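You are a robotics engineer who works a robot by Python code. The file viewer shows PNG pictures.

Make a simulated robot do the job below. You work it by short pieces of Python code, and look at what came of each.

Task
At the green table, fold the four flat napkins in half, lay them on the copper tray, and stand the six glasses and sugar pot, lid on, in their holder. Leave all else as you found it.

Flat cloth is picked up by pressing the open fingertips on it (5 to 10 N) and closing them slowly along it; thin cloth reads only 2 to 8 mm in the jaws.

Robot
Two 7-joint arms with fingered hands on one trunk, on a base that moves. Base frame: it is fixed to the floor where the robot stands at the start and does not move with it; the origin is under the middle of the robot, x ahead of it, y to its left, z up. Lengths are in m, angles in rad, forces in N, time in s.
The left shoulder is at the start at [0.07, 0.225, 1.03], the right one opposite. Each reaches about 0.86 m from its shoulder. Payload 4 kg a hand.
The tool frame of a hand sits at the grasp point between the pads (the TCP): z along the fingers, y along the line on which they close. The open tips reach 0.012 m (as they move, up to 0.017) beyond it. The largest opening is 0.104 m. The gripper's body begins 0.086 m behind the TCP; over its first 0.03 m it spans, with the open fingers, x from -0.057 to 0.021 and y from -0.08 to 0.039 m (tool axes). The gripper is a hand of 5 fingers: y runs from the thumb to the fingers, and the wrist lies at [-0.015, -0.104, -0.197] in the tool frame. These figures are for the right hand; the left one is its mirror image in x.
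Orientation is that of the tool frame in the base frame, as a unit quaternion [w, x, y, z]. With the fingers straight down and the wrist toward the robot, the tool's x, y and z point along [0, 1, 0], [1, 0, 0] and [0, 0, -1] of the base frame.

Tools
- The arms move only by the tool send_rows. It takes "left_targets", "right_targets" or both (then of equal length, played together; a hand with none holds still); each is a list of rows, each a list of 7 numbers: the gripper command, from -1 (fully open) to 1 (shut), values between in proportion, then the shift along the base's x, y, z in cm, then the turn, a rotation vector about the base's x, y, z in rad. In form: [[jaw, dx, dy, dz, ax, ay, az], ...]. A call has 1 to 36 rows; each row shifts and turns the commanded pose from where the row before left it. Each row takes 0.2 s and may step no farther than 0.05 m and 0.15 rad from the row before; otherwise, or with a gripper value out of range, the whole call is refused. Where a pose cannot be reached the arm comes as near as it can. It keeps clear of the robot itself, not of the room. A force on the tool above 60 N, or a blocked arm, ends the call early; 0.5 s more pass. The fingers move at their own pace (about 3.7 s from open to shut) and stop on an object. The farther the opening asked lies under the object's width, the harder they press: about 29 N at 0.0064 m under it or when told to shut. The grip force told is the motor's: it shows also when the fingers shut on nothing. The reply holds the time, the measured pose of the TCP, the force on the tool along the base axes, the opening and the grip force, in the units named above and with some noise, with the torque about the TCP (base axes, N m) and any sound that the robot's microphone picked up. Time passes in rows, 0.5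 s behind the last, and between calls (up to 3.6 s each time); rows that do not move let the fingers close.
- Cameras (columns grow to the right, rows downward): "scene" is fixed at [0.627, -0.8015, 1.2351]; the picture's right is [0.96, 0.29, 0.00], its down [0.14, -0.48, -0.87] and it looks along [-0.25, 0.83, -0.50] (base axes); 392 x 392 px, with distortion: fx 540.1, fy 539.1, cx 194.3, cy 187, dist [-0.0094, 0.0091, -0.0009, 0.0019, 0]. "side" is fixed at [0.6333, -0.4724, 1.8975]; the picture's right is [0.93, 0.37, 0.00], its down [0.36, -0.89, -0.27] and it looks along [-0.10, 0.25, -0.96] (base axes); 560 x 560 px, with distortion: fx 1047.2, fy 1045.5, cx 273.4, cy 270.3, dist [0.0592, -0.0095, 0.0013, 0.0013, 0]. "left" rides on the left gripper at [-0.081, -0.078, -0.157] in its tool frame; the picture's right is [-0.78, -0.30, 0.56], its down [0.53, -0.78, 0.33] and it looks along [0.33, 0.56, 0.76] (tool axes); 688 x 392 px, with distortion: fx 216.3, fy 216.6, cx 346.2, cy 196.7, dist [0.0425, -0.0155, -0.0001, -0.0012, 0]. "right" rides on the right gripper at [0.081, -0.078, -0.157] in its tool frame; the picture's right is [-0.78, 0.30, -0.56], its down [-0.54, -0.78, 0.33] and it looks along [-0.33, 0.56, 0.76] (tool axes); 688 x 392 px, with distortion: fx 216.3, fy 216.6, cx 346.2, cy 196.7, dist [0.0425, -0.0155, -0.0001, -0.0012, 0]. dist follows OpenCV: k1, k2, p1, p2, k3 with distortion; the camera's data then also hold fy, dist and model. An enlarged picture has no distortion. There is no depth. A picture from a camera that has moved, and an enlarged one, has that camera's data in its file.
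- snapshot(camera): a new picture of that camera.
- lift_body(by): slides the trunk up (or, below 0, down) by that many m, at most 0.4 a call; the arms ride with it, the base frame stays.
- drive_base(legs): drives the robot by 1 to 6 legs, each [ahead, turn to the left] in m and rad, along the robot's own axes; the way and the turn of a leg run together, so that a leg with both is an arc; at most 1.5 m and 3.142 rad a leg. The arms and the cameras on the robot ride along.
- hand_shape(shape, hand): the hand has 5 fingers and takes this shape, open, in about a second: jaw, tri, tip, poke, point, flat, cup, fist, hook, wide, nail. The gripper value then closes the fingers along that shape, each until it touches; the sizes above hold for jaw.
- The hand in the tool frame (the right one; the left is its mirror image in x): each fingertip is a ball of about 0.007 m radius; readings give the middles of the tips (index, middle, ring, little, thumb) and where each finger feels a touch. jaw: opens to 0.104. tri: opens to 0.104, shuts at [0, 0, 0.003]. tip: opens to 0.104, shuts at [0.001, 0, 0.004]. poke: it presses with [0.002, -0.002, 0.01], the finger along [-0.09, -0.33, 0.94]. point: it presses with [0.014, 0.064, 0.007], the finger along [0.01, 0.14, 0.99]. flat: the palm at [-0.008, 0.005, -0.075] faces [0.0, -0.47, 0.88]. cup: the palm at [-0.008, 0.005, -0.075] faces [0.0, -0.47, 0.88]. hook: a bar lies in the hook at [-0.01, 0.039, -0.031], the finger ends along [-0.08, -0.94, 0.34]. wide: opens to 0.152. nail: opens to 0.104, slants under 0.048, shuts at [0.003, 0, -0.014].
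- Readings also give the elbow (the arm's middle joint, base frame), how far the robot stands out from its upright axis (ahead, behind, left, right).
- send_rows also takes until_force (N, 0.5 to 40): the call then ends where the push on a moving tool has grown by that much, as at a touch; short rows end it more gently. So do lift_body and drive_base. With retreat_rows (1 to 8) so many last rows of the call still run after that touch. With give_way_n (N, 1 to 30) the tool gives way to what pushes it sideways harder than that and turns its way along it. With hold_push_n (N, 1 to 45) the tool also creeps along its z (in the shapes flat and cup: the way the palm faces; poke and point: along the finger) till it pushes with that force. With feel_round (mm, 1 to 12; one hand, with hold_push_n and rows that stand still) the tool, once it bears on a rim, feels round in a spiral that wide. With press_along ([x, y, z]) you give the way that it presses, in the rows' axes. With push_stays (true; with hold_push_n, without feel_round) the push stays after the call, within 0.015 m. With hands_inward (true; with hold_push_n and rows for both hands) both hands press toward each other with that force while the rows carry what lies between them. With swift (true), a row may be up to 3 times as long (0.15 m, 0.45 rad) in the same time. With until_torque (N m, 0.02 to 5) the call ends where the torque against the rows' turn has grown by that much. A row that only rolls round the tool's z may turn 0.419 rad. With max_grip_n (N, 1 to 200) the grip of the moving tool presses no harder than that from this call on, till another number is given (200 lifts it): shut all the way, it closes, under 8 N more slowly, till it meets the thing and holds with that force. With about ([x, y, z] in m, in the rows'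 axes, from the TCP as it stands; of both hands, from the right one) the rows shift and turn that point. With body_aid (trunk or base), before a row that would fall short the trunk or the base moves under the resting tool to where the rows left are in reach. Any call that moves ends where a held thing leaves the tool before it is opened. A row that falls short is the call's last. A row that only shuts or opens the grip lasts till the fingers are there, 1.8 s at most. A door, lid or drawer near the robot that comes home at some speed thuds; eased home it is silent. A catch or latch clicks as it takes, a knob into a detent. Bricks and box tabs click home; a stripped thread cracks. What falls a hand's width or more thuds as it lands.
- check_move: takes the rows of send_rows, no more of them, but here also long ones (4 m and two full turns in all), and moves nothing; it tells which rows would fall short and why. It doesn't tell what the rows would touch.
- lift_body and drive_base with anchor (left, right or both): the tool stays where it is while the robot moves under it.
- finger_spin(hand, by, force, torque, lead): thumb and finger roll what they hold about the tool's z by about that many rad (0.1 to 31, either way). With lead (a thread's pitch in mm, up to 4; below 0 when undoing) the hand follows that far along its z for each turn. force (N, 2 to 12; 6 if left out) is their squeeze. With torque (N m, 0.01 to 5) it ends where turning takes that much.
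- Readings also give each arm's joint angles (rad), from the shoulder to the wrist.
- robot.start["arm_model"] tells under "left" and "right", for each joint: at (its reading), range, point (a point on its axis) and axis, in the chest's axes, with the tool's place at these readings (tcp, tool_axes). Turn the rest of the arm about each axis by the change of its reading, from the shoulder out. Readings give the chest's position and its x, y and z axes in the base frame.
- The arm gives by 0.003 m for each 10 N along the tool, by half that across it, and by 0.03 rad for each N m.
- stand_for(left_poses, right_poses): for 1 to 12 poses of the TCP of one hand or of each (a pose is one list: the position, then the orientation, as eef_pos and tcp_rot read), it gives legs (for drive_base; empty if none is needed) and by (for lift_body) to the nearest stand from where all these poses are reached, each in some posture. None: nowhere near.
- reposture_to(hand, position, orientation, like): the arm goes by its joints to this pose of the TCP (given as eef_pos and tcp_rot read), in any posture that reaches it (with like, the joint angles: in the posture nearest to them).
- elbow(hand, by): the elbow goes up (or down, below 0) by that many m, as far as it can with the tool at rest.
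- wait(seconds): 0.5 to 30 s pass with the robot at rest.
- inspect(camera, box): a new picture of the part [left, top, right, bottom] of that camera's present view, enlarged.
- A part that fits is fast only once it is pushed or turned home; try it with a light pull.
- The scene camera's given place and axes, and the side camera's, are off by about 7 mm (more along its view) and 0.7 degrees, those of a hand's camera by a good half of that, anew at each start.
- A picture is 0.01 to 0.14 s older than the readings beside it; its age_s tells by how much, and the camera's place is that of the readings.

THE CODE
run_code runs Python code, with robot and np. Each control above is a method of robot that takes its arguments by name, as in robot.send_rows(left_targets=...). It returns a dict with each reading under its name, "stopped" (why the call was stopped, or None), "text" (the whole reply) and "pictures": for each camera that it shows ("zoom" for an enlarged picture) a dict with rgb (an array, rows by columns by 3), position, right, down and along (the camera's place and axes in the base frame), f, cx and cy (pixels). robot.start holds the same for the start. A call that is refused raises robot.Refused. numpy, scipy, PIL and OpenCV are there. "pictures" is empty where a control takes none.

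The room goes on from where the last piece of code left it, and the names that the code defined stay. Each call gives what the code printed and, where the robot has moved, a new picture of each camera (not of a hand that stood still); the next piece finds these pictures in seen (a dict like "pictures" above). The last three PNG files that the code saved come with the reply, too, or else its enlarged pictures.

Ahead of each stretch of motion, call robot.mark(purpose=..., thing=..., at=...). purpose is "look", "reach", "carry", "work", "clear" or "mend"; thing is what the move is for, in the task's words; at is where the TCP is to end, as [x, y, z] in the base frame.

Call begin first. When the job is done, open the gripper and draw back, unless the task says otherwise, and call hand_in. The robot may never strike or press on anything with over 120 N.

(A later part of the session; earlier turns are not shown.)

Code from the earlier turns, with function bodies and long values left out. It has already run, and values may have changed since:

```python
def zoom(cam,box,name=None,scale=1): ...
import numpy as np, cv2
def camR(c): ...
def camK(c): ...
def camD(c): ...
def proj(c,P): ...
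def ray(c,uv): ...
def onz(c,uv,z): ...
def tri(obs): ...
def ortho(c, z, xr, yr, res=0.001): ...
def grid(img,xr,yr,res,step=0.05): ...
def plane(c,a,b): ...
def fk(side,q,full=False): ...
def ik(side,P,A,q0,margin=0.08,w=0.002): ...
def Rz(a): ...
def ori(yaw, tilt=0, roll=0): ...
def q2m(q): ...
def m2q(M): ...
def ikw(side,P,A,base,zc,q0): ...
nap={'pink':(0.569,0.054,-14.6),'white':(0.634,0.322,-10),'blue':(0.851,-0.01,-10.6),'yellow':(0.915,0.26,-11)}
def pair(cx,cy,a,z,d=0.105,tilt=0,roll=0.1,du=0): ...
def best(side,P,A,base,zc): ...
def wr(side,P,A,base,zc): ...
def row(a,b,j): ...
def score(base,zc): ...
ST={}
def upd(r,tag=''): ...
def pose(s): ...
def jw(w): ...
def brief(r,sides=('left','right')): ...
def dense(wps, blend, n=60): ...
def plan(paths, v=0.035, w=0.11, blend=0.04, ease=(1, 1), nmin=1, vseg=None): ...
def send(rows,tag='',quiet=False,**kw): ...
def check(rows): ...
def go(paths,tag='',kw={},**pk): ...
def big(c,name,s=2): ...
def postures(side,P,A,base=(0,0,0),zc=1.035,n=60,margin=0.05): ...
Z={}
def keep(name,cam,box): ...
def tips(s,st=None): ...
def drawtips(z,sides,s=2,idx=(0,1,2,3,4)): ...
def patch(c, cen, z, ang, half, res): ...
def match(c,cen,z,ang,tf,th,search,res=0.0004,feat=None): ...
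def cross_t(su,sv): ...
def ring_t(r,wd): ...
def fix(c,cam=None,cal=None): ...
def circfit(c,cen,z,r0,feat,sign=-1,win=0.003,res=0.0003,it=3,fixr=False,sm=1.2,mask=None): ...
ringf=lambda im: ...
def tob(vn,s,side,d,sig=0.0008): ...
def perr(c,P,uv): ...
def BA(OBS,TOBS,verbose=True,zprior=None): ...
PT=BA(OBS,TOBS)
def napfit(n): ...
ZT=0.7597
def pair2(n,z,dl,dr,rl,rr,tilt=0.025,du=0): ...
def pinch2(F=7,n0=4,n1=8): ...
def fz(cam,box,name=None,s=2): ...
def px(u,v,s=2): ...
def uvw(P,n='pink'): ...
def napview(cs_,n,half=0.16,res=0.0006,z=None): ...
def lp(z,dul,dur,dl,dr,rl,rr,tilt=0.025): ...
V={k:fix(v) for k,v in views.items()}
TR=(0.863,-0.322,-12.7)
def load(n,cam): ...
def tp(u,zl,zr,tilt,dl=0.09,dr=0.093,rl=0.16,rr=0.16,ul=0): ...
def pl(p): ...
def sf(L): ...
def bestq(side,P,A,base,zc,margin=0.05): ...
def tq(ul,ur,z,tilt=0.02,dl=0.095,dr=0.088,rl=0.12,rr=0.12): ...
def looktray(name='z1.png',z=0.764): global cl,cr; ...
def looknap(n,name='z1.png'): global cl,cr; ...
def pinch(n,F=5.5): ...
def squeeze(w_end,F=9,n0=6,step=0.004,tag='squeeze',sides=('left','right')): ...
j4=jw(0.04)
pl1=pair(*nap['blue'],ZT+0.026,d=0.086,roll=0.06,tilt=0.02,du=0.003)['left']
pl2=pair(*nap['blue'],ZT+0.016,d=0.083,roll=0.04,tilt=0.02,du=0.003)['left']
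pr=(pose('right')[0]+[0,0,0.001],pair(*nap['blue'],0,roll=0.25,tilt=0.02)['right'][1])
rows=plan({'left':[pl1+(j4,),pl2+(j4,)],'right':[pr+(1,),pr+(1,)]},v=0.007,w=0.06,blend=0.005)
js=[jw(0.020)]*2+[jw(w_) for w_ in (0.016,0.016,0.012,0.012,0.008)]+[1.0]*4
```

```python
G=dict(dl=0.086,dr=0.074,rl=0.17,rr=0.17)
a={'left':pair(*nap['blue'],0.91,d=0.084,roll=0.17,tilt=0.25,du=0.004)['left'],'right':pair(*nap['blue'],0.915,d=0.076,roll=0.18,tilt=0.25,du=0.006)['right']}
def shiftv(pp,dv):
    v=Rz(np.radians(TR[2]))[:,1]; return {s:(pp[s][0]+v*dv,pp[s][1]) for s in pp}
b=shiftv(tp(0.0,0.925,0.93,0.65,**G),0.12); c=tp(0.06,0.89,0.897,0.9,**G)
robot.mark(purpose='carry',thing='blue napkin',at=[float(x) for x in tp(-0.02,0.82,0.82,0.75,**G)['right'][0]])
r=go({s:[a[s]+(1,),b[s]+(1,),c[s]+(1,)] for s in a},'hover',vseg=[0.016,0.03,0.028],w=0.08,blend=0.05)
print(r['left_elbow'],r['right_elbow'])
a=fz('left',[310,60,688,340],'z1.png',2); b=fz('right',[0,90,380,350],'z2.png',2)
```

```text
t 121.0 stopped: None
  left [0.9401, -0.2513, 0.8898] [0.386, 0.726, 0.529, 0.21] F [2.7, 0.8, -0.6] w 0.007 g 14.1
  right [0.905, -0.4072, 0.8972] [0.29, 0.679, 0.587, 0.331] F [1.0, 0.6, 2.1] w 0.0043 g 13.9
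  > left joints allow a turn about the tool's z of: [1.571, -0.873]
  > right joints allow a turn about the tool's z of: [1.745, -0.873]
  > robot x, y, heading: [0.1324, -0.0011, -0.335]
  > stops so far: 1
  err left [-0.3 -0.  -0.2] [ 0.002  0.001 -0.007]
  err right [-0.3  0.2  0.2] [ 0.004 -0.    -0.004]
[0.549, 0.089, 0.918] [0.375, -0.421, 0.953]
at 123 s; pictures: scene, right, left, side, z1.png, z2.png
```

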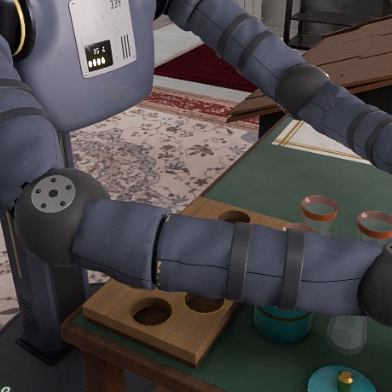

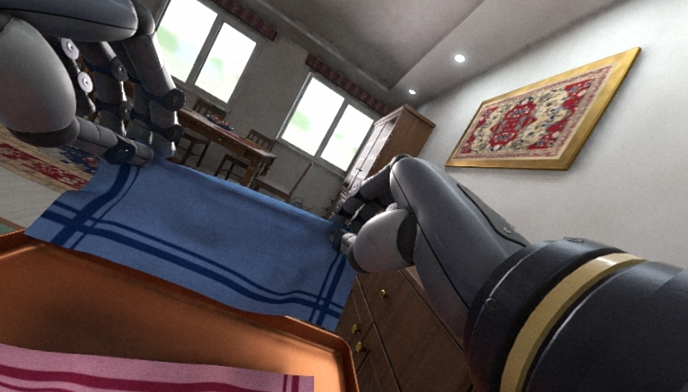

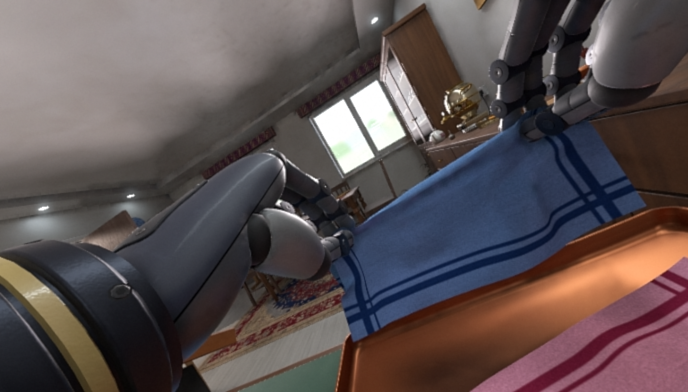

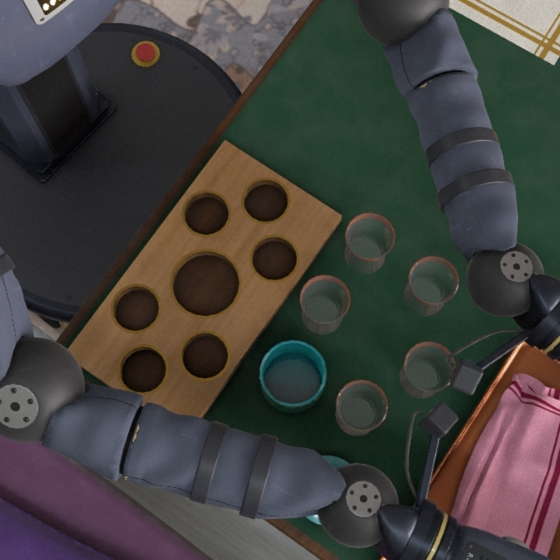

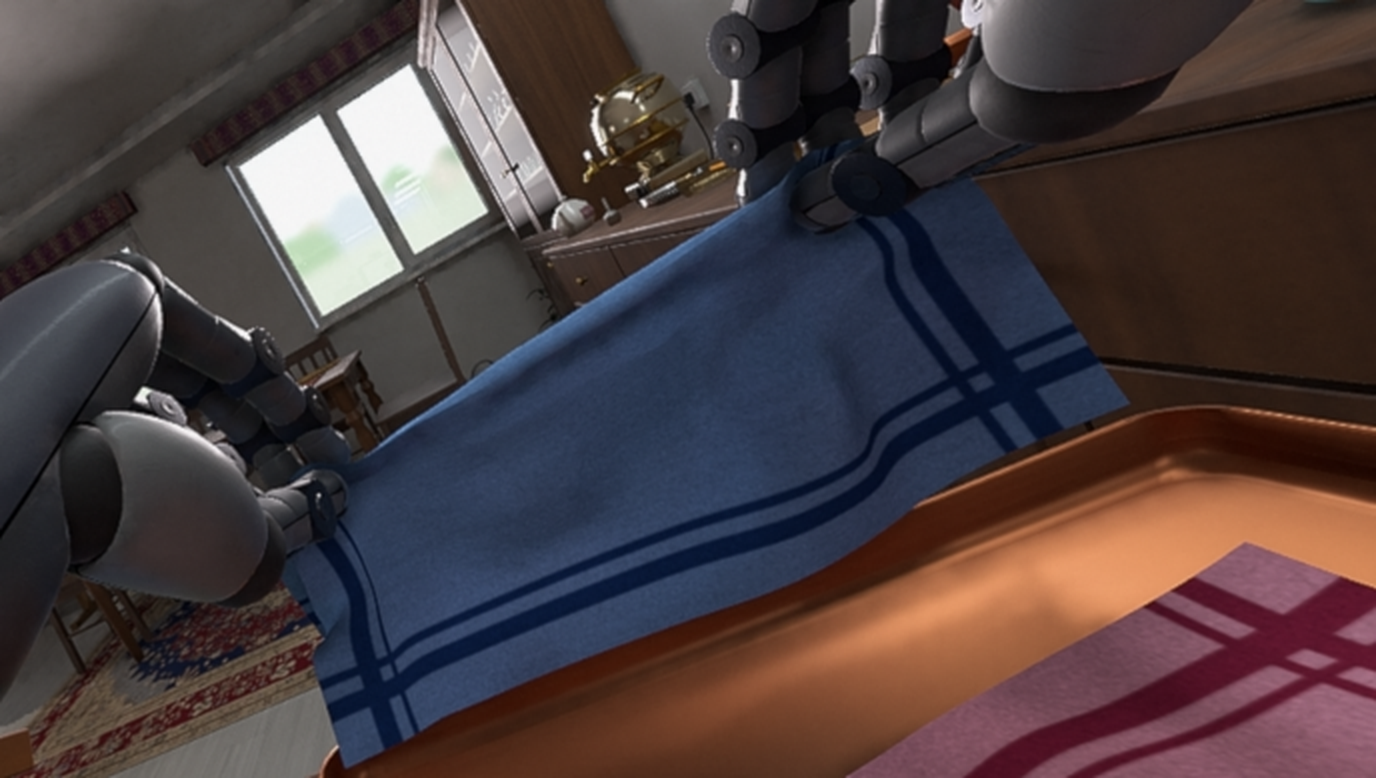

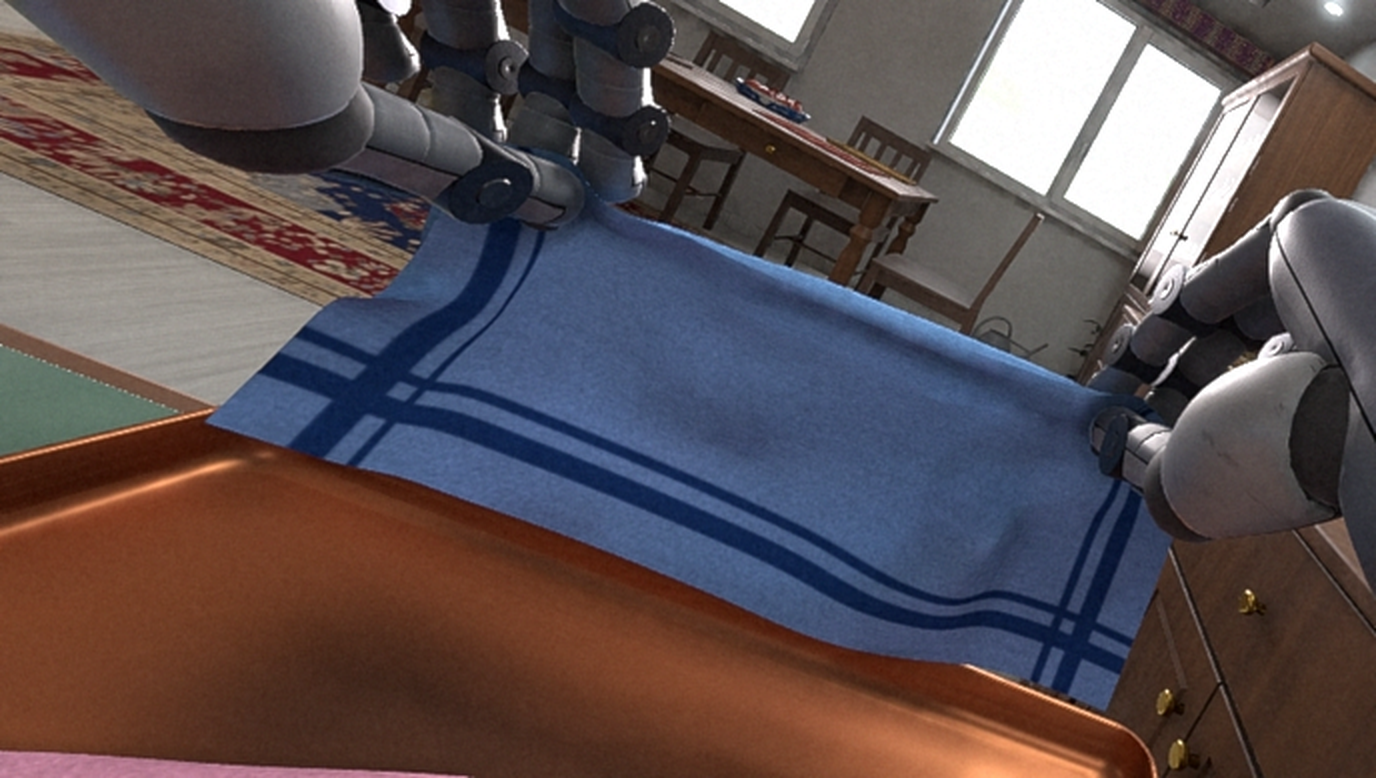

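```python
for nme,a_,b_ in(('L',(343,768),(206,423)),('R',(1129,401),(1107,711)),('xL',(381,697),(357,397)),('xR',(1013,384),(1078,645))):
    P,e=tri([(a,px(*a_)),(b,px(*b_))]); print(nme,uvw(P,TR),np.round(e,4))
print(uvw(pose('left')[0],TR),uvw(pose('right')[0],TR))
GL={'g1':(0.607,-0.135),'g2':(0.684,-0.157),'g3':(0.588,-0.221),'g4':(0.710,-0.242),'g5':(0.661,-0.310)}
def bodypts(side,P,A):
    # spheres that model the hand: (tool position, radius)
    m=-1 if side=='left' else 1
    L=[((-0.015,-0.104,-0.197),0.04),((-0.015,-0.137,-0.153),0.0),((-0.015,-0.07,-0.15),0.038),((0.086,-0.086,-0.168),0.022),((0.035,-0.09,-0.175),0.01),((-0.015,-0.045,-0.115),0.033),((0,-0.045,-0.075),0.018),((-0.04,-0.03,-0.10),0.02)]
    return [(P+A@np.array([m*p[0],p[1],p[2]]),r_) for p,r_ in L if r_>0]
def clear_gl(side,P,A,extra=()):
    out=[]
    for g,c in GL.items():
        d=min(np.hypot(max(0,np.hypot(p[0]-c[0],p[1]-c[1])-0.027),max(0,p[2]-0.84))-r_ for p,r_ in bodypts(side,P,A)+list(extra)); out.append((round(d,3),g))
    return min(out)
for u_,z_,t_ in((0.06,0.855,0.85),(0.03,0.835,0.8),(-0.005,0.82,0.75),(-0.02,0.815,0.72),(-0.02,0.805,0.65),(-0.05,0.84,0.55)):
    pp=tp(u_,z_,z_,t_,**G); print(u_,z_,t_,[clear_gl(s,*pp[s]) for s in pp])
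```

```text
L [[0.0605 0.1304 0.036 ]] [0.0003 0.0003]
R [[ 0.0657 -0.1198  0.0476]] [0.0001 0.0001]
xL [[0.0624 0.106  0.0544]] [0.0006 0.0006]
xR [[ 0.0709 -0.1012  0.0619]] [0.0001 0.0001]
[[0.0597 0.0859 0.1301]] [[ 0.0597 -0.0739  0.1375]]
0.06 0.855 0.85 [(np.float64(0.031), 'g2'), (np.float64(0.057), 'g5')]
0.03 0.835 0.8 [(np.float64(0.014), 'g2'), (np.float64(0.039), 'g5')]
-0.005 0.82 0.75 [(np.float64(0.009), 'g2'), (np.float64(0.031), 'g5')]
-0.02 0.815 0.72 [(np.float64(0.003), 'g2'), (np.float64(0.032), 'g5')]
-0.02 0.805 0.65 [(np.float64(0.005), 'g2'), (np.float64(0.034), 'g5')]
-0.05 0.84 0.55 [(np.float64(0.038), 'g4'), (np.float64(0.057), 'g5')]
at 123 s; pictures: none, as the robot has not moved
```

```python
def lay(G,dz=0.0,uend=-0.022,u0=0.068,zend=0.814):
    W=[tp(u0,0.858+dz,0.857+dz,0.85,**G),tp(u0-0.028,0.848+dz,0.847+dz,0.78,**G),tp((u0-0.028+uend)/2,0.833+dz,0.832+dz,0.68,**G),tp(uend,zend+dz,zend+dz,0.6,**G)]
    print([min(clear_gl(s,*w_[s]) for s in w_) for w_ in W])
    r=go({s:[w_[s]+(1,) for w_ in W] for s in('left','right')},'lay',v=0.012,w=0.05,blend=0.015)
    print(r['left_elbow'],r['right_elbow']); return r
r=lay(G)
a=fz('left',[310,60,688,340],'z1.png',2); b=fz('right',[0,90,380,350],'z2.png',2)
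```

```text
[(np.float64(0.038), 'g2'), (np.float64(0.033), 'g2'), (np.float64(0.037), 'g2'), (np.float64(0.021), 'g2')]
t 127.5 stopped: None
  left [0.8604, -0.2334, 0.8132] [0.279, 0.758, 0.577, 0.122] F [1.6, -0.1, -1.4] w 0.007 g 14.2
  right [0.8256, -0.3894, 0.8139] [0.181, 0.727, 0.614, 0.248] F [0.3, 0.7, 0.4] w 0.0041 g 13.6
  > left joints allow a turn about the tool's z of: [1.047, -1.047]
  > right joints allow a turn about the tool's z of: [2.094, -1.396]
  > robot x, y, heading: [0.1324, -0.0011, -0.335]
  > stops so far: 1
  err left [-0.  -0.1 -0.8] [0.003 0.001 0.006]
  err right [ 0.3 -0.  -0.1] [-0.002 -0.004  0.   ]
[0.532, 0.126, 0.877] [0.339, -0.478, 0.996]
at 129 s; pictures: scene, right, left, side, z1.png, z2.png
```

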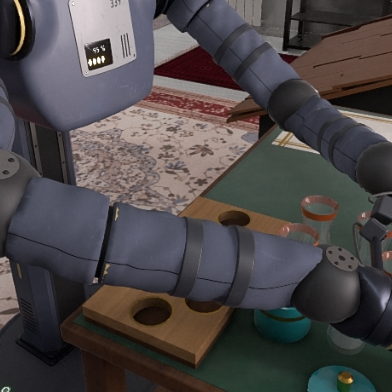

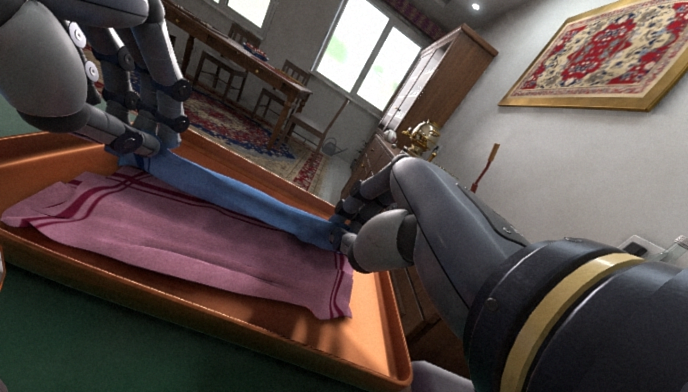

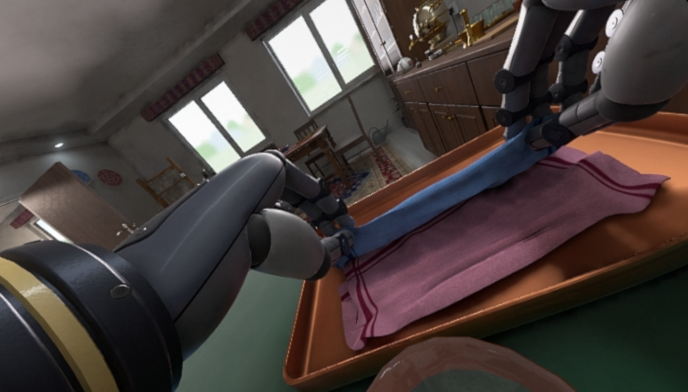

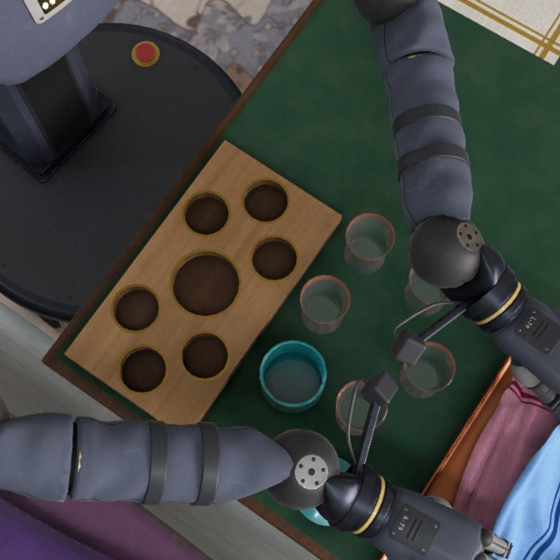

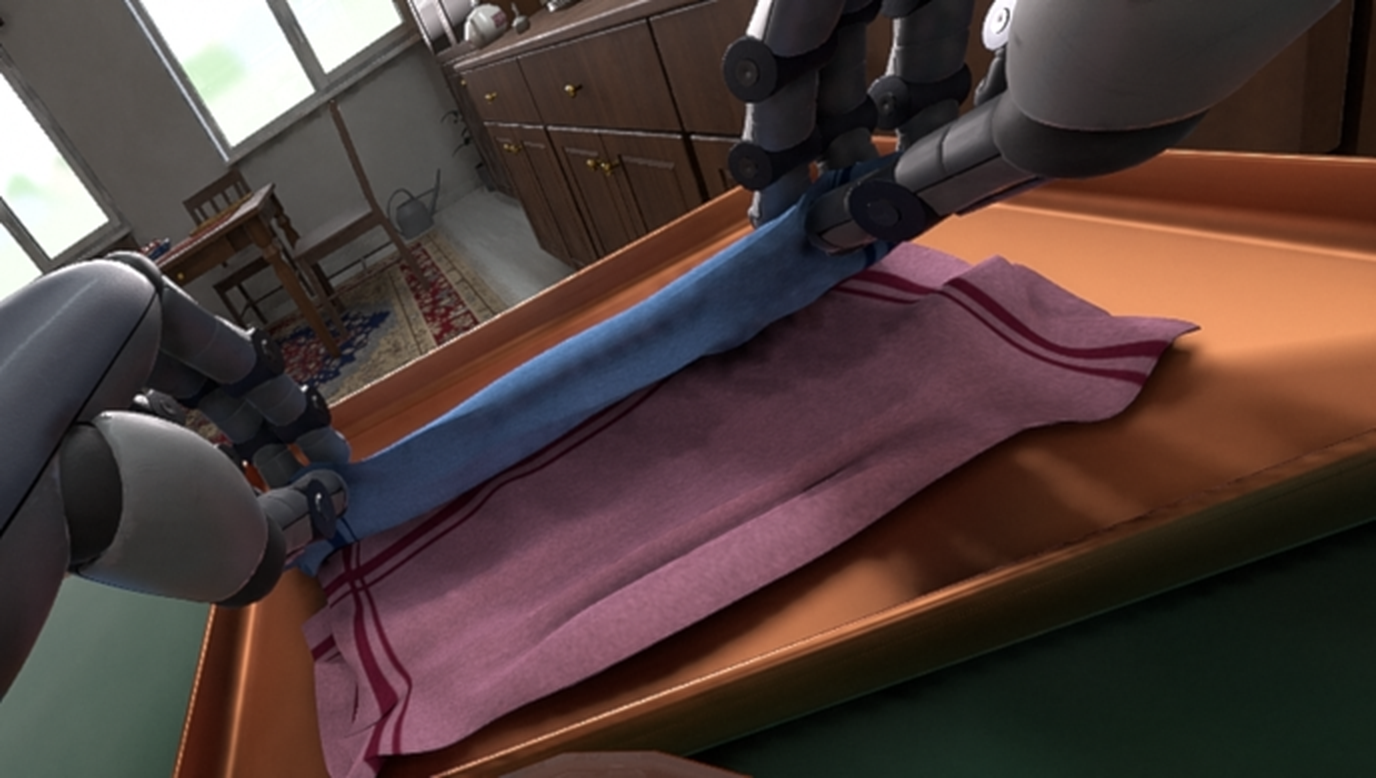

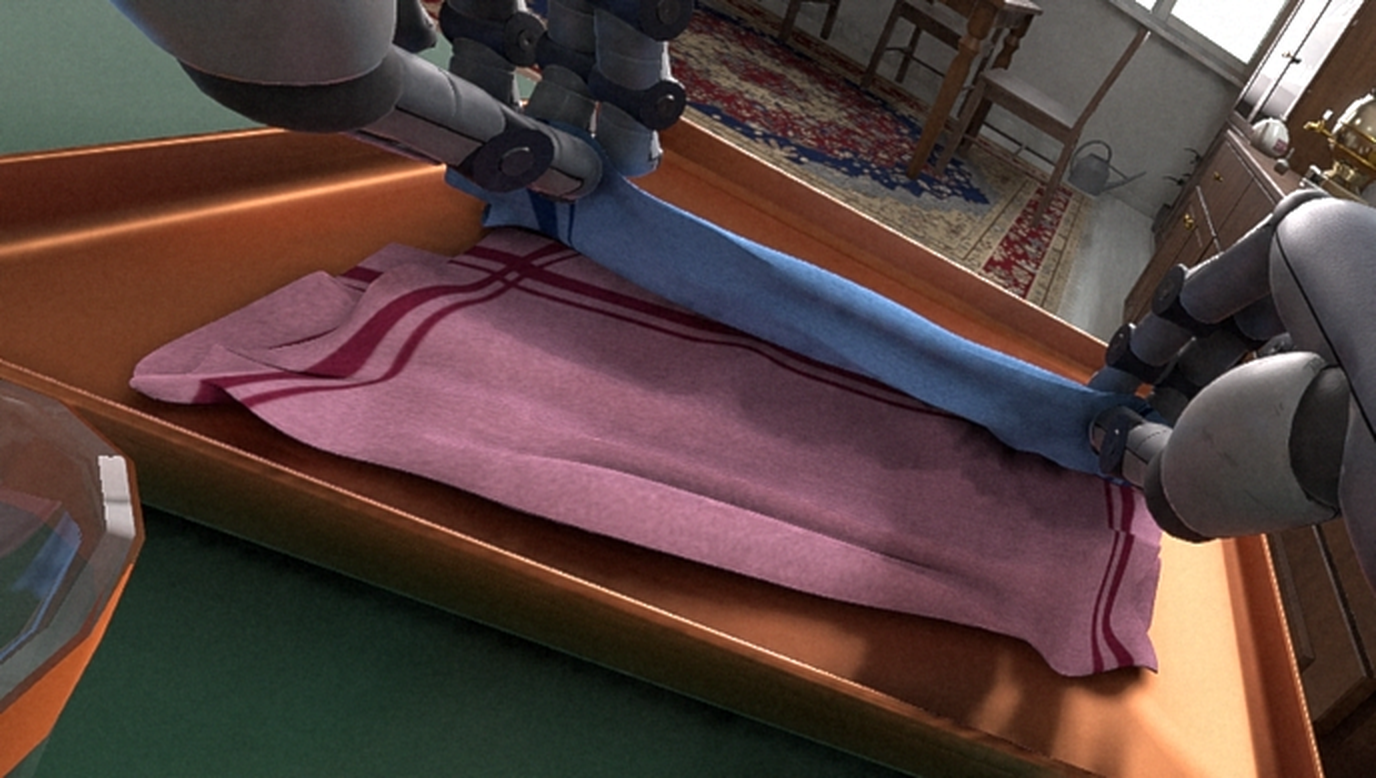

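```python
def release(G,name,uend=-0.022,zend=0.814,wopen=0.06):
    j3=jw(0.028)
    a=tp(uend-0.003,zend+0.002,zend+0.002,0.59,**G); b=tp(uend-0.03,zend+0.022,zend+0.022,0.48,**G); c=tp(uend-0.045,0.895,0.895,0.1,dl=0.105,dr=0.085,rl=0.09,rr=0.09)
    robot.mark(purpose='clear',thing=name+' napkin',at=[float(x) for x in c['right'][0]])
    print([min(clear_gl(s,*w_[s]) for s in w_) for w_ in (a,b,c)])
    rows=plan({s:[a[s]+(j3,),b[s]+(jw(0.04),),c[s]+(jw(wopen),)] for s in a},vseg=[0.001,0.012,0.025],w=0.08,blend=0.003,ease=(0,1))
    for s in rows:
        for x in rows[s][:4]: x[0]=j3
    assert check(rows)
    return send(rows,'release')
r=release(G,'blue')
looktray(z=0.768); b=fz('right',[60,100,400,330],'z2.png',2)
```

```text
[(np.float64(0.023), 'g2'), (np.float64(0.04), 'g4'), (np.float64(0.119), 'g4')]
t 131.6 stopped: None
  left [0.8208, -0.205, 0.8955] [0.069, 0.781, 0.621, -0.006] F [0.7, -0.5, -0.8] w 0.0593 g 0.1
  right [0.7785, -0.3902, 0.8953] [0.008, 0.778, 0.624, 0.065] F [-1.2, 0.7, 0.4] w 0.0595 g 0.1
  > left joints allow a turn about the tool's z of: [1.571, -1.047]
  > right joints allow a turn about the tool's z of: [1.571, -1.047]
  > robot x, y, heading: [0.1324, -0.0011, -0.336]
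  > stops so far: 1
at 132 s; pictures: scene, right, left, side, z1.png, z2.png
```

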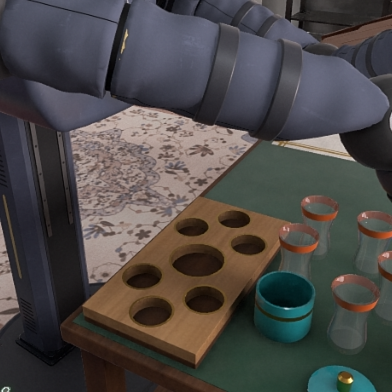

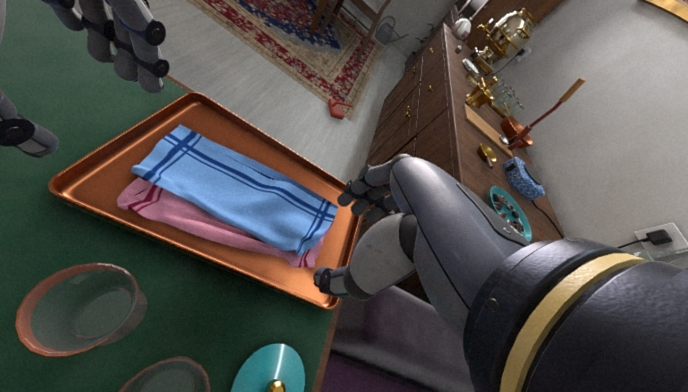

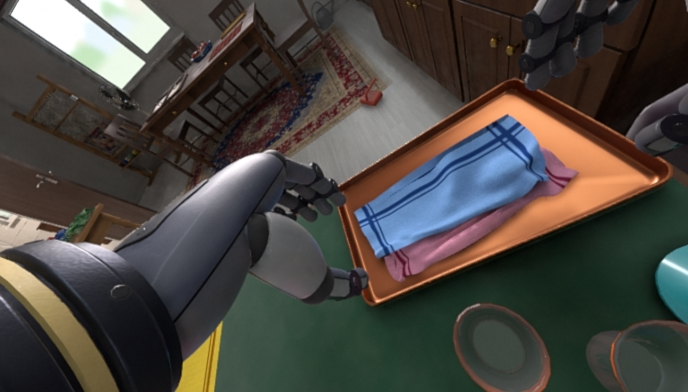

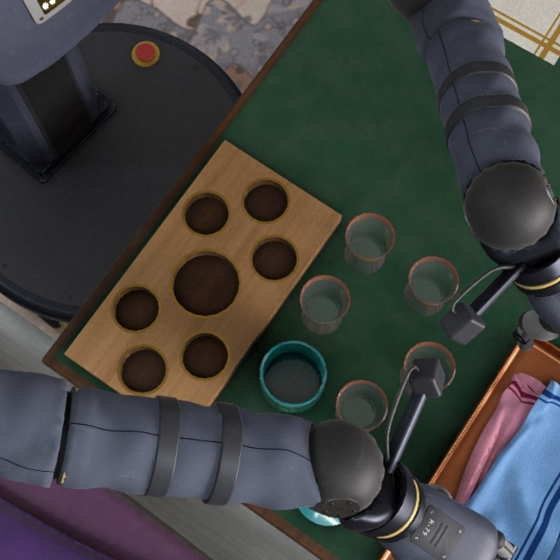

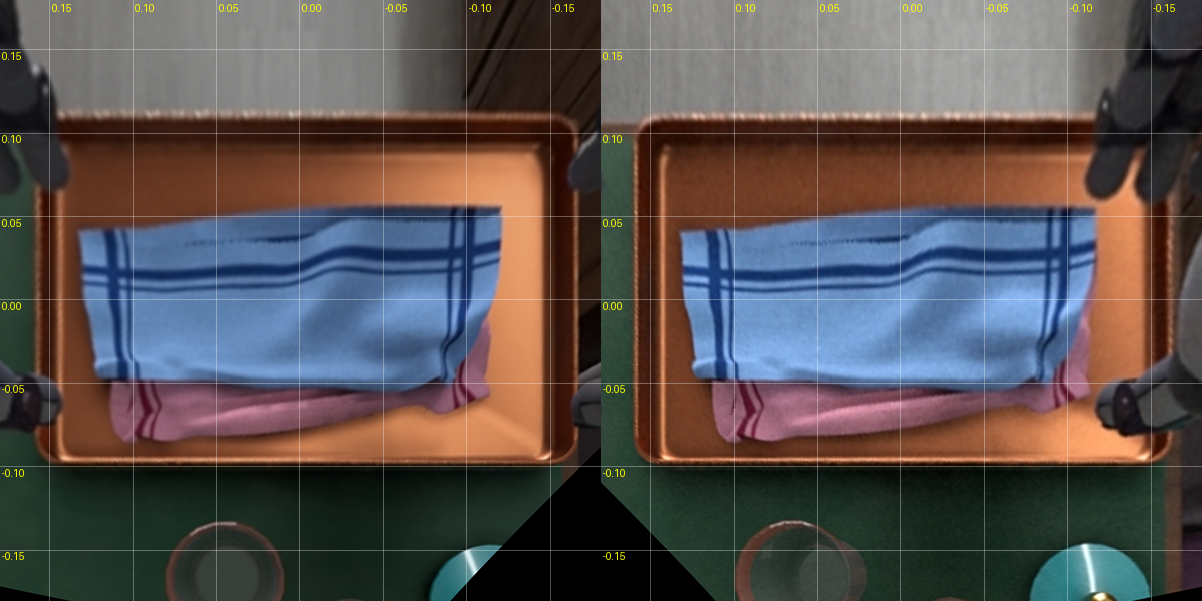

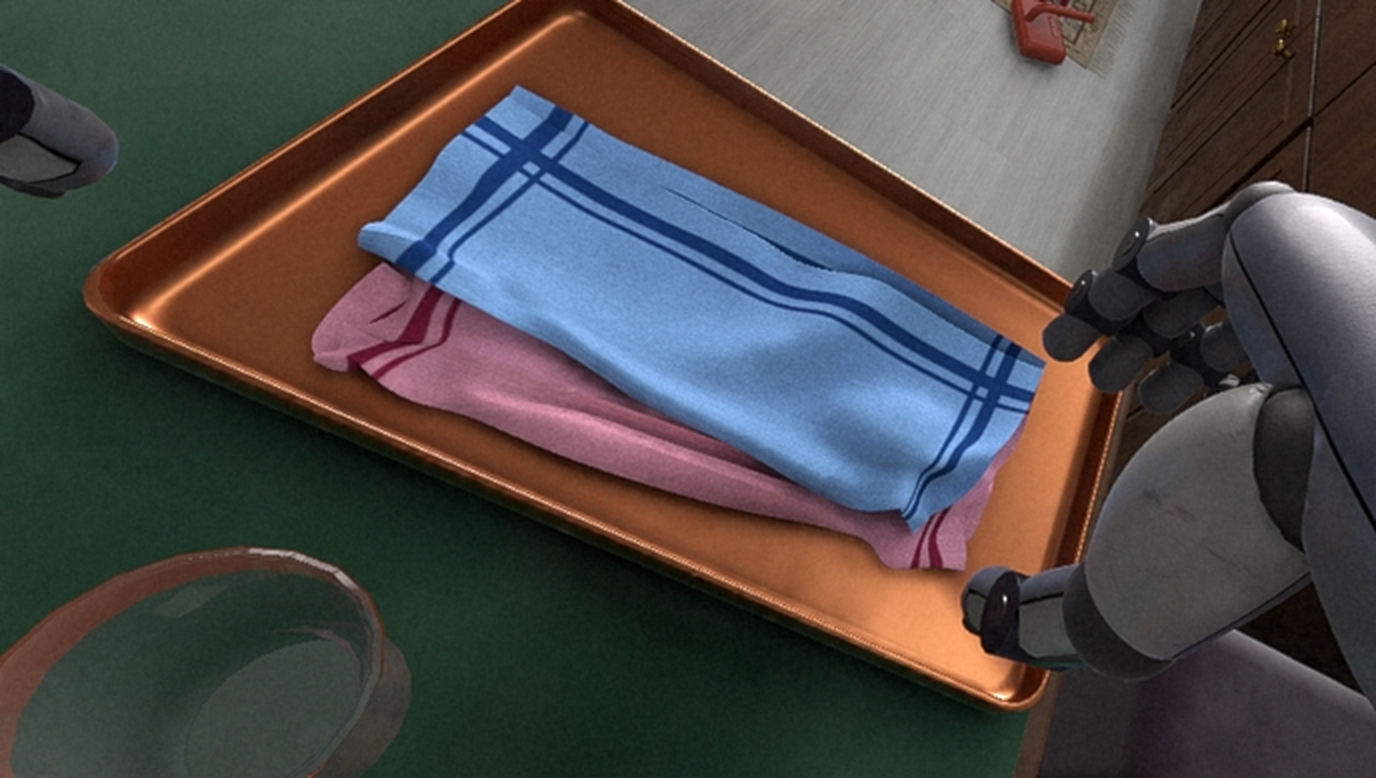

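```python
qs={s:np.array(ST[s+'_joint angles']) for s in('left','right')}
def rep(pp,base,zc): return ' '.join('%.3f/%.0f'%(wr(s,*pp[s],base,zc),1000*bestq(s,*pp[s],base,zc)[1]) for s in pp)
G2=dict(dl=0.086,dr=0.086,rl=0.13,rr=0.13)
for y in(0.05,0.08,0.11):
  x=0.133+y*0.225
  for zc in(1.0,1.04):
    print('y',y,'zc',zc)
    print('  yellow',[(th,rep(pair(*nap['yellow'],0.771,d=0.086,roll=0.1),(x,y,th),zc)) for th in(-0.05,0.0,0.05,0.1)])
    print('  yel up',[(th,rep(pair(*nap['yellow'],0.90,d=0.086,roll=0.1,tilt=0.3),(x,y,th),zc)) for th in(0.0,0.05)])
    print('  tray',[(th,rep(tp(0.068,0.865,0.865,0.85,**G2),(x,y,th),zc),rep(tp(-0.02,0.82,0.82,0.6,**G2),(x,y,th),zc)) for th in(-0.38,-0.43,-0.48)])
    print('  white',[(th,rep(pair(*nap['white'],0.771,d=0.086,roll=0.1),(x,y,th),zc),rep(pair(*nap['white'],0.93,d=0.086,roll=0.1),(x,y,th),zc)) for th in(0.0,0.1,0.2)])
```

```text
y 0.05 zc 1.0
  yellow [(-0.05, '0.618/0 0.664/27'), (0.0, '0.628/0 0.653/14'), (0.05, '0.639/0 0.641/2'), (0.1, '0.650/7 0.630/0')]
  yel up [(0.0, '0.583/0 0.618/0'), (0.05, '0.594/0 0.607/0')]
  tray [(-0.38, '0.611/0 0.617/0', '0.551/0 0.548/0'), (-0.43, '0.600/0 0.628/0', '0.540/0 0.559/0'), (-0.48, '0.588/0 0.639/0', '0.528/0 0.571/0')]
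  white [(0.0, '0.386/0 0.496/0', '0.406/0 0.512/0'), (0.1, '0.404/0 0.476/0', '0.423/0 0.493/0'), (0.2, '0.423/0 0.456/0', '0.442/0 0.473/0')]
y 0.05 zc 1.04
  yellow [(-0.05, '0.621/0 0.667/29'), (0.0, '0.632/0 0.656/16'), (0.05, '0.642/1 0.644/4'), (0.1, '0.653/9 0.633/0')]
  yel up [(0.0, '0.580/0 0.616/0'), (0.05, '0.591/0 0.605/0')]
  tray [(-0.38, '0.618/0 0.623/0', '0.558/0 0.555/0'), (-0.43, '0.606/0 0.634/0', '0.547/0 0.566/0'), (-0.48, '0.595/0 0.645/4', '0.535/0 0.577/0')]
  white [(0.0, '0.391/0 0.500/0', '0.395/0 0.503/0'), (0.1, '0.409/0 0.480/0', '0.412/0 0.484/0'), (0.2, '0.428/0 0.460/0', '0.431/0 0.464/0')]
y 0.08 zc 1.0
  yellow [(-0.05, '0.606/0 0.643/7'), (0.0, '0.617/0 0.632/0'), (0.05, '0.627/0 0.620/0'), (0.1, '0.638/0 0.609/0')]
  yel up [(0.0, '0.571/0 0.596/0'), (0.05, '0.581/0 0.585/0')]
  tray [(-0.38, '0.627/0 0.622/0', '0.568/0 0.555/0'), (-0.43, '0.615/0 0.633/0', '0.557/0 0.566/0'), (-0.48, '0.603/0 0.645/3', '0.545/0 0.577/0')]
  white [(0.0, '0.367/0 0.468/0', '0.388/0 0.485/0'), (0.1, '0.385/0 0.448/0', '0.405/0 0.465/0'), (0.2, '0.405/0 0.427/0', '0.425/0 0.446/0')]
y 0.08 zc 1.04
  yellow [(-0.05, '0.610/0 0.646/9'), (0.0, '0.620/0 0.635/0'), (0.05, '0.631/0 0.623/0'), (0.1, '0.642/0 0.612/0')]
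  yel up [(0.0, '0.568/0 0.594/0'), (0.05, '0.578/0 0.582/0')]
  tray [(-0.38, '0.633/0 0.629/0', '0.575/0 0.561/0'), (-0.43, '0.621/0 0.640/0', '0.563/0 0.572/0'), (-0.48, '0.610/0 0.651/9', '0.552/0 0.583/0')]
  white [(0.0, '0.372/0 0.472/0', '0.376/0 0.475/0'), (0.1, '0.390/0 0.452/0', '0.394/0 0.456/0'), (0.2, '0.410/0 0.432/0', '0.414/0 0.436/0')]
y 0.11 zc 1.0
  yellow [(-0.05, '0.596/0 0.623/0'), (0.0, '0.606/0 0.612/0'), (0.05, '0.617/0 0.600/0'), (0.1, '0.629/0 0.589/0')]
  yel up [(0.0, '0.559/0 0.575/0'), (0.05, '0.570/0 0.564/0')]
  tray [(-0.38, '0.643/2 0.629/0', '0.586/0 0.563/0'), (-0.43, '0.631/0 0.640/0', '0.575/0 0.573/0'), (-0.48, '0.620/0 0.651/9', '0.563/0 0.584/0')]
  white [(0.0, '0.349/0 0.440/0', '0.371/0 0.458/0'), (0.1, '0.368/0 0.420/0', '0.389/0 0.439/0'), (0.2, '0.389/0 0.399/0', '0.409/0 0.419/0')]
y 0.11 zc 1.04
  yellow [(-0.05, '0.599/0 0.627/0'), (0.0, '0.610/0 0.615/0'), (0.05, '0.621/0 0.604/0'), (0.1, '0.632/0 0.592/0')]
  yel up [(0.0, '0.556/0 0.572/0'), (0.05, '0.567/0 0.561/0')]
  tray [(-0.38, '0.649/7 0.636/0', '0.592/0 0.569/0'), (-0.43, '0.638/0 0.646/5', '0.581/0 0.580/0'), (-0.48, '0.626/0 0.657/15', '0.570/0 0.591/0')]
  white [(0.0, '0.354/0 0.445/0', '0.359/0 0.448/0'), (0.1, '0.374/0 0.425/0', '0.378/0 0.429/0'), (0.2, '0.394/0 0.404/0', '0.398/0 0.408/0')]
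at 132 s; pictures: none, as the robot has not moved
```

```python
robot.mark(purpose='reach',thing='white napkin',at=[float(x) for x in pair(*nap['white'],0.772,d=0.086)['right'][0]])
r=upd(robot.drive_base(legs=[[-0.13,0.0],[0.0,0.535],[0.140,0.0]]),'drive'); brief(r); print(r['left_elbow'],r['right_elbow'])
```

```text
t 135.9 stopped: None
  left [0.8441, 0.2399, 0.8963] [0.069, 0.59, 0.804, 0.012] F [-0.4, 0.5, -1.2] w 0.0593 g 0.1
  right [0.9015, 0.0592, 0.8953] [-0.01, 0.587, 0.806, 0.066] F [-0.5, -0.9, 0.9] w 0.0598 g 0.1
  > robot x, y, heading: [0.1527, 0.0718, 0.2]
  > stops so far: 1
[0.472, 0.381, 0.951] [0.576, -0.215, 1.152]
at 136 s; pictures: scene, right, left, side
```

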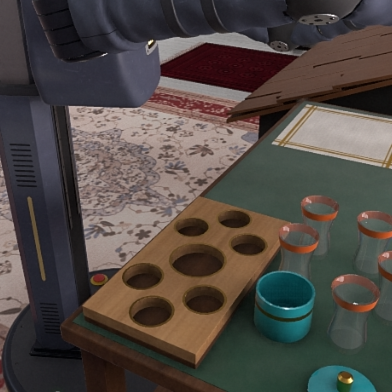

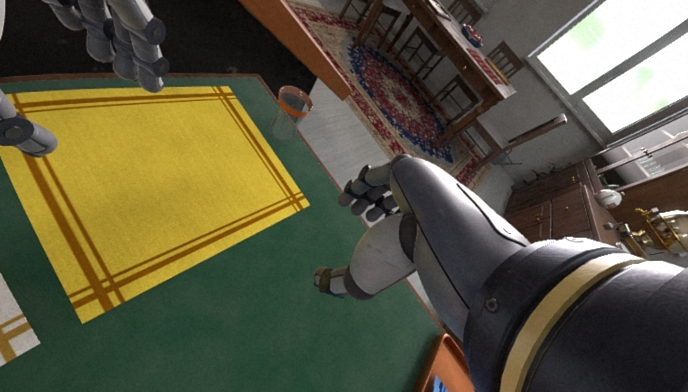

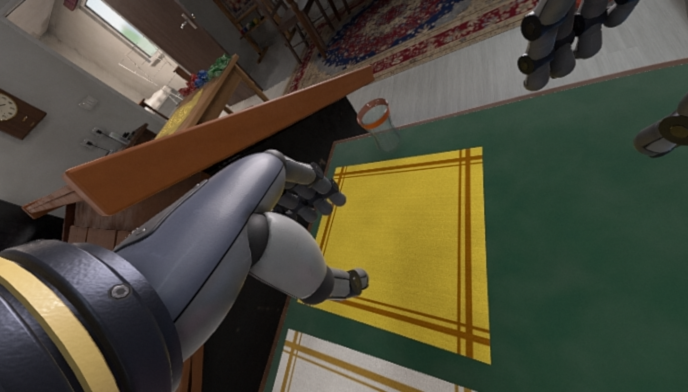

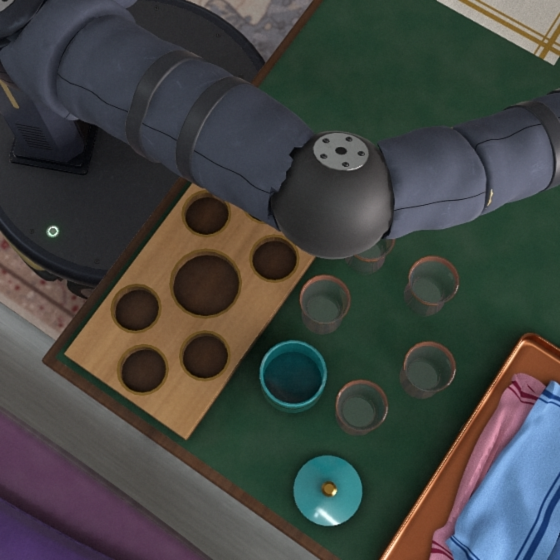

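```python
keep('l2_g6','left',[335,80,425,165]); keep('r2_g6','right',[250,70,340,155]); keep('l2_yel','left',[270,120,520,392]); keep('r2_yel','right',[0,70,330,392]); keep('scene_white','scene',[260,90,392,200]); keep('side_white','side',[420,0,560,140]); keep('l2_roof','left',[10,50,400,260]); keep('r2_roof','right',[180,0,380,120])
for k in Z:
    if not k.startswith('t_'): V[k]=fix(Z[k])
def crossings(n,vns,search=0.02):
    cx,cy,a=nap[n]; a=np.radians(a); u=np.array([np.cos(a),np.sin(a)]); v=np.array([-np.sin(a),np.cos(a)]); out={}
    for su in(-1,1):
        for sv in(-1,1):
            cen=np.array([cx,cy])+0.108*(su*u+sv*v); L=[]
            for vn in vns:
                c=V[vn] if isinstance(vn,str) else vn
                m=match(c,cen,ZT,a,cross_t(su,sv),0.0135,search,feat=lambda im:im[...,1]+(im[...,2] if n=='white' else 0)*2)
                if m and m[1]>0.75: L.append(m[0]); print(' ',su,sv,vn if isinstance(vn,str) else '',m[0][:2],round(m[1],2))
            if L: PT[f'{n}{su:+d}{sv:+d}']=np.median(L,0)
    return napfit(n)
nap['white']=crossings('white',['scene_white','scene_nap','side_white','side_pink','left0','l1_white','l1_pink','l2_yel','r2_yel','r1_pink'])
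nap['yellow']=crossings('yellow',['l2_yel','r2_yel','r1_far','l1_far'])
big(Z['l2_g6'],'z1.png'); big(Z['r2_g6'],'z2.png'); big(Z['l2_roof'],'z3.png')
```

```text
-1 -1 scene_white [0.5048 0.2287] 0.96
  -1 -1 scene_nap [0.5046 0.229 ] 0.96
  -1 -1 l1_pink [0.5043 0.2286] 0.97
  -1 1 scene_white [0.5448 0.4414] 0.96
  1 1 l2_yel [0.7558 0.4025] 0.98
white [ 0.6306  0.3156 -0.1825  0.1079] 0.0007275195580259686
  -1 -1 l2_yel [0.7721 0.174 ] 0.97
  -1 -1 r2_yel [0.7734 0.1738] 0.97
  -1 -1 r1_far [0.7729 0.1731] 0.97
  1 -1 l2_yel [0.9836 0.1224] 0.98
  1 -1 r2_yel [0.9838 0.1229] 0.97
  1 -1 r1_far [0.9823 0.1222] 0.98
  1 -1 l1_far [0.9816 0.1225] 0.96
  1 1 l2_yel [1.0354 0.3338] 0.96
  1 1 r2_yel [1.0354 0.3338] 0.97
  1 1 l1_far [1.0324 0.3319] 0.95
yellow [ 0.9039  0.2538 -0.2397  0.1086] 0.0005805602338613269
at 136 s; pictures: z1.png, z2.png, z3.png
```

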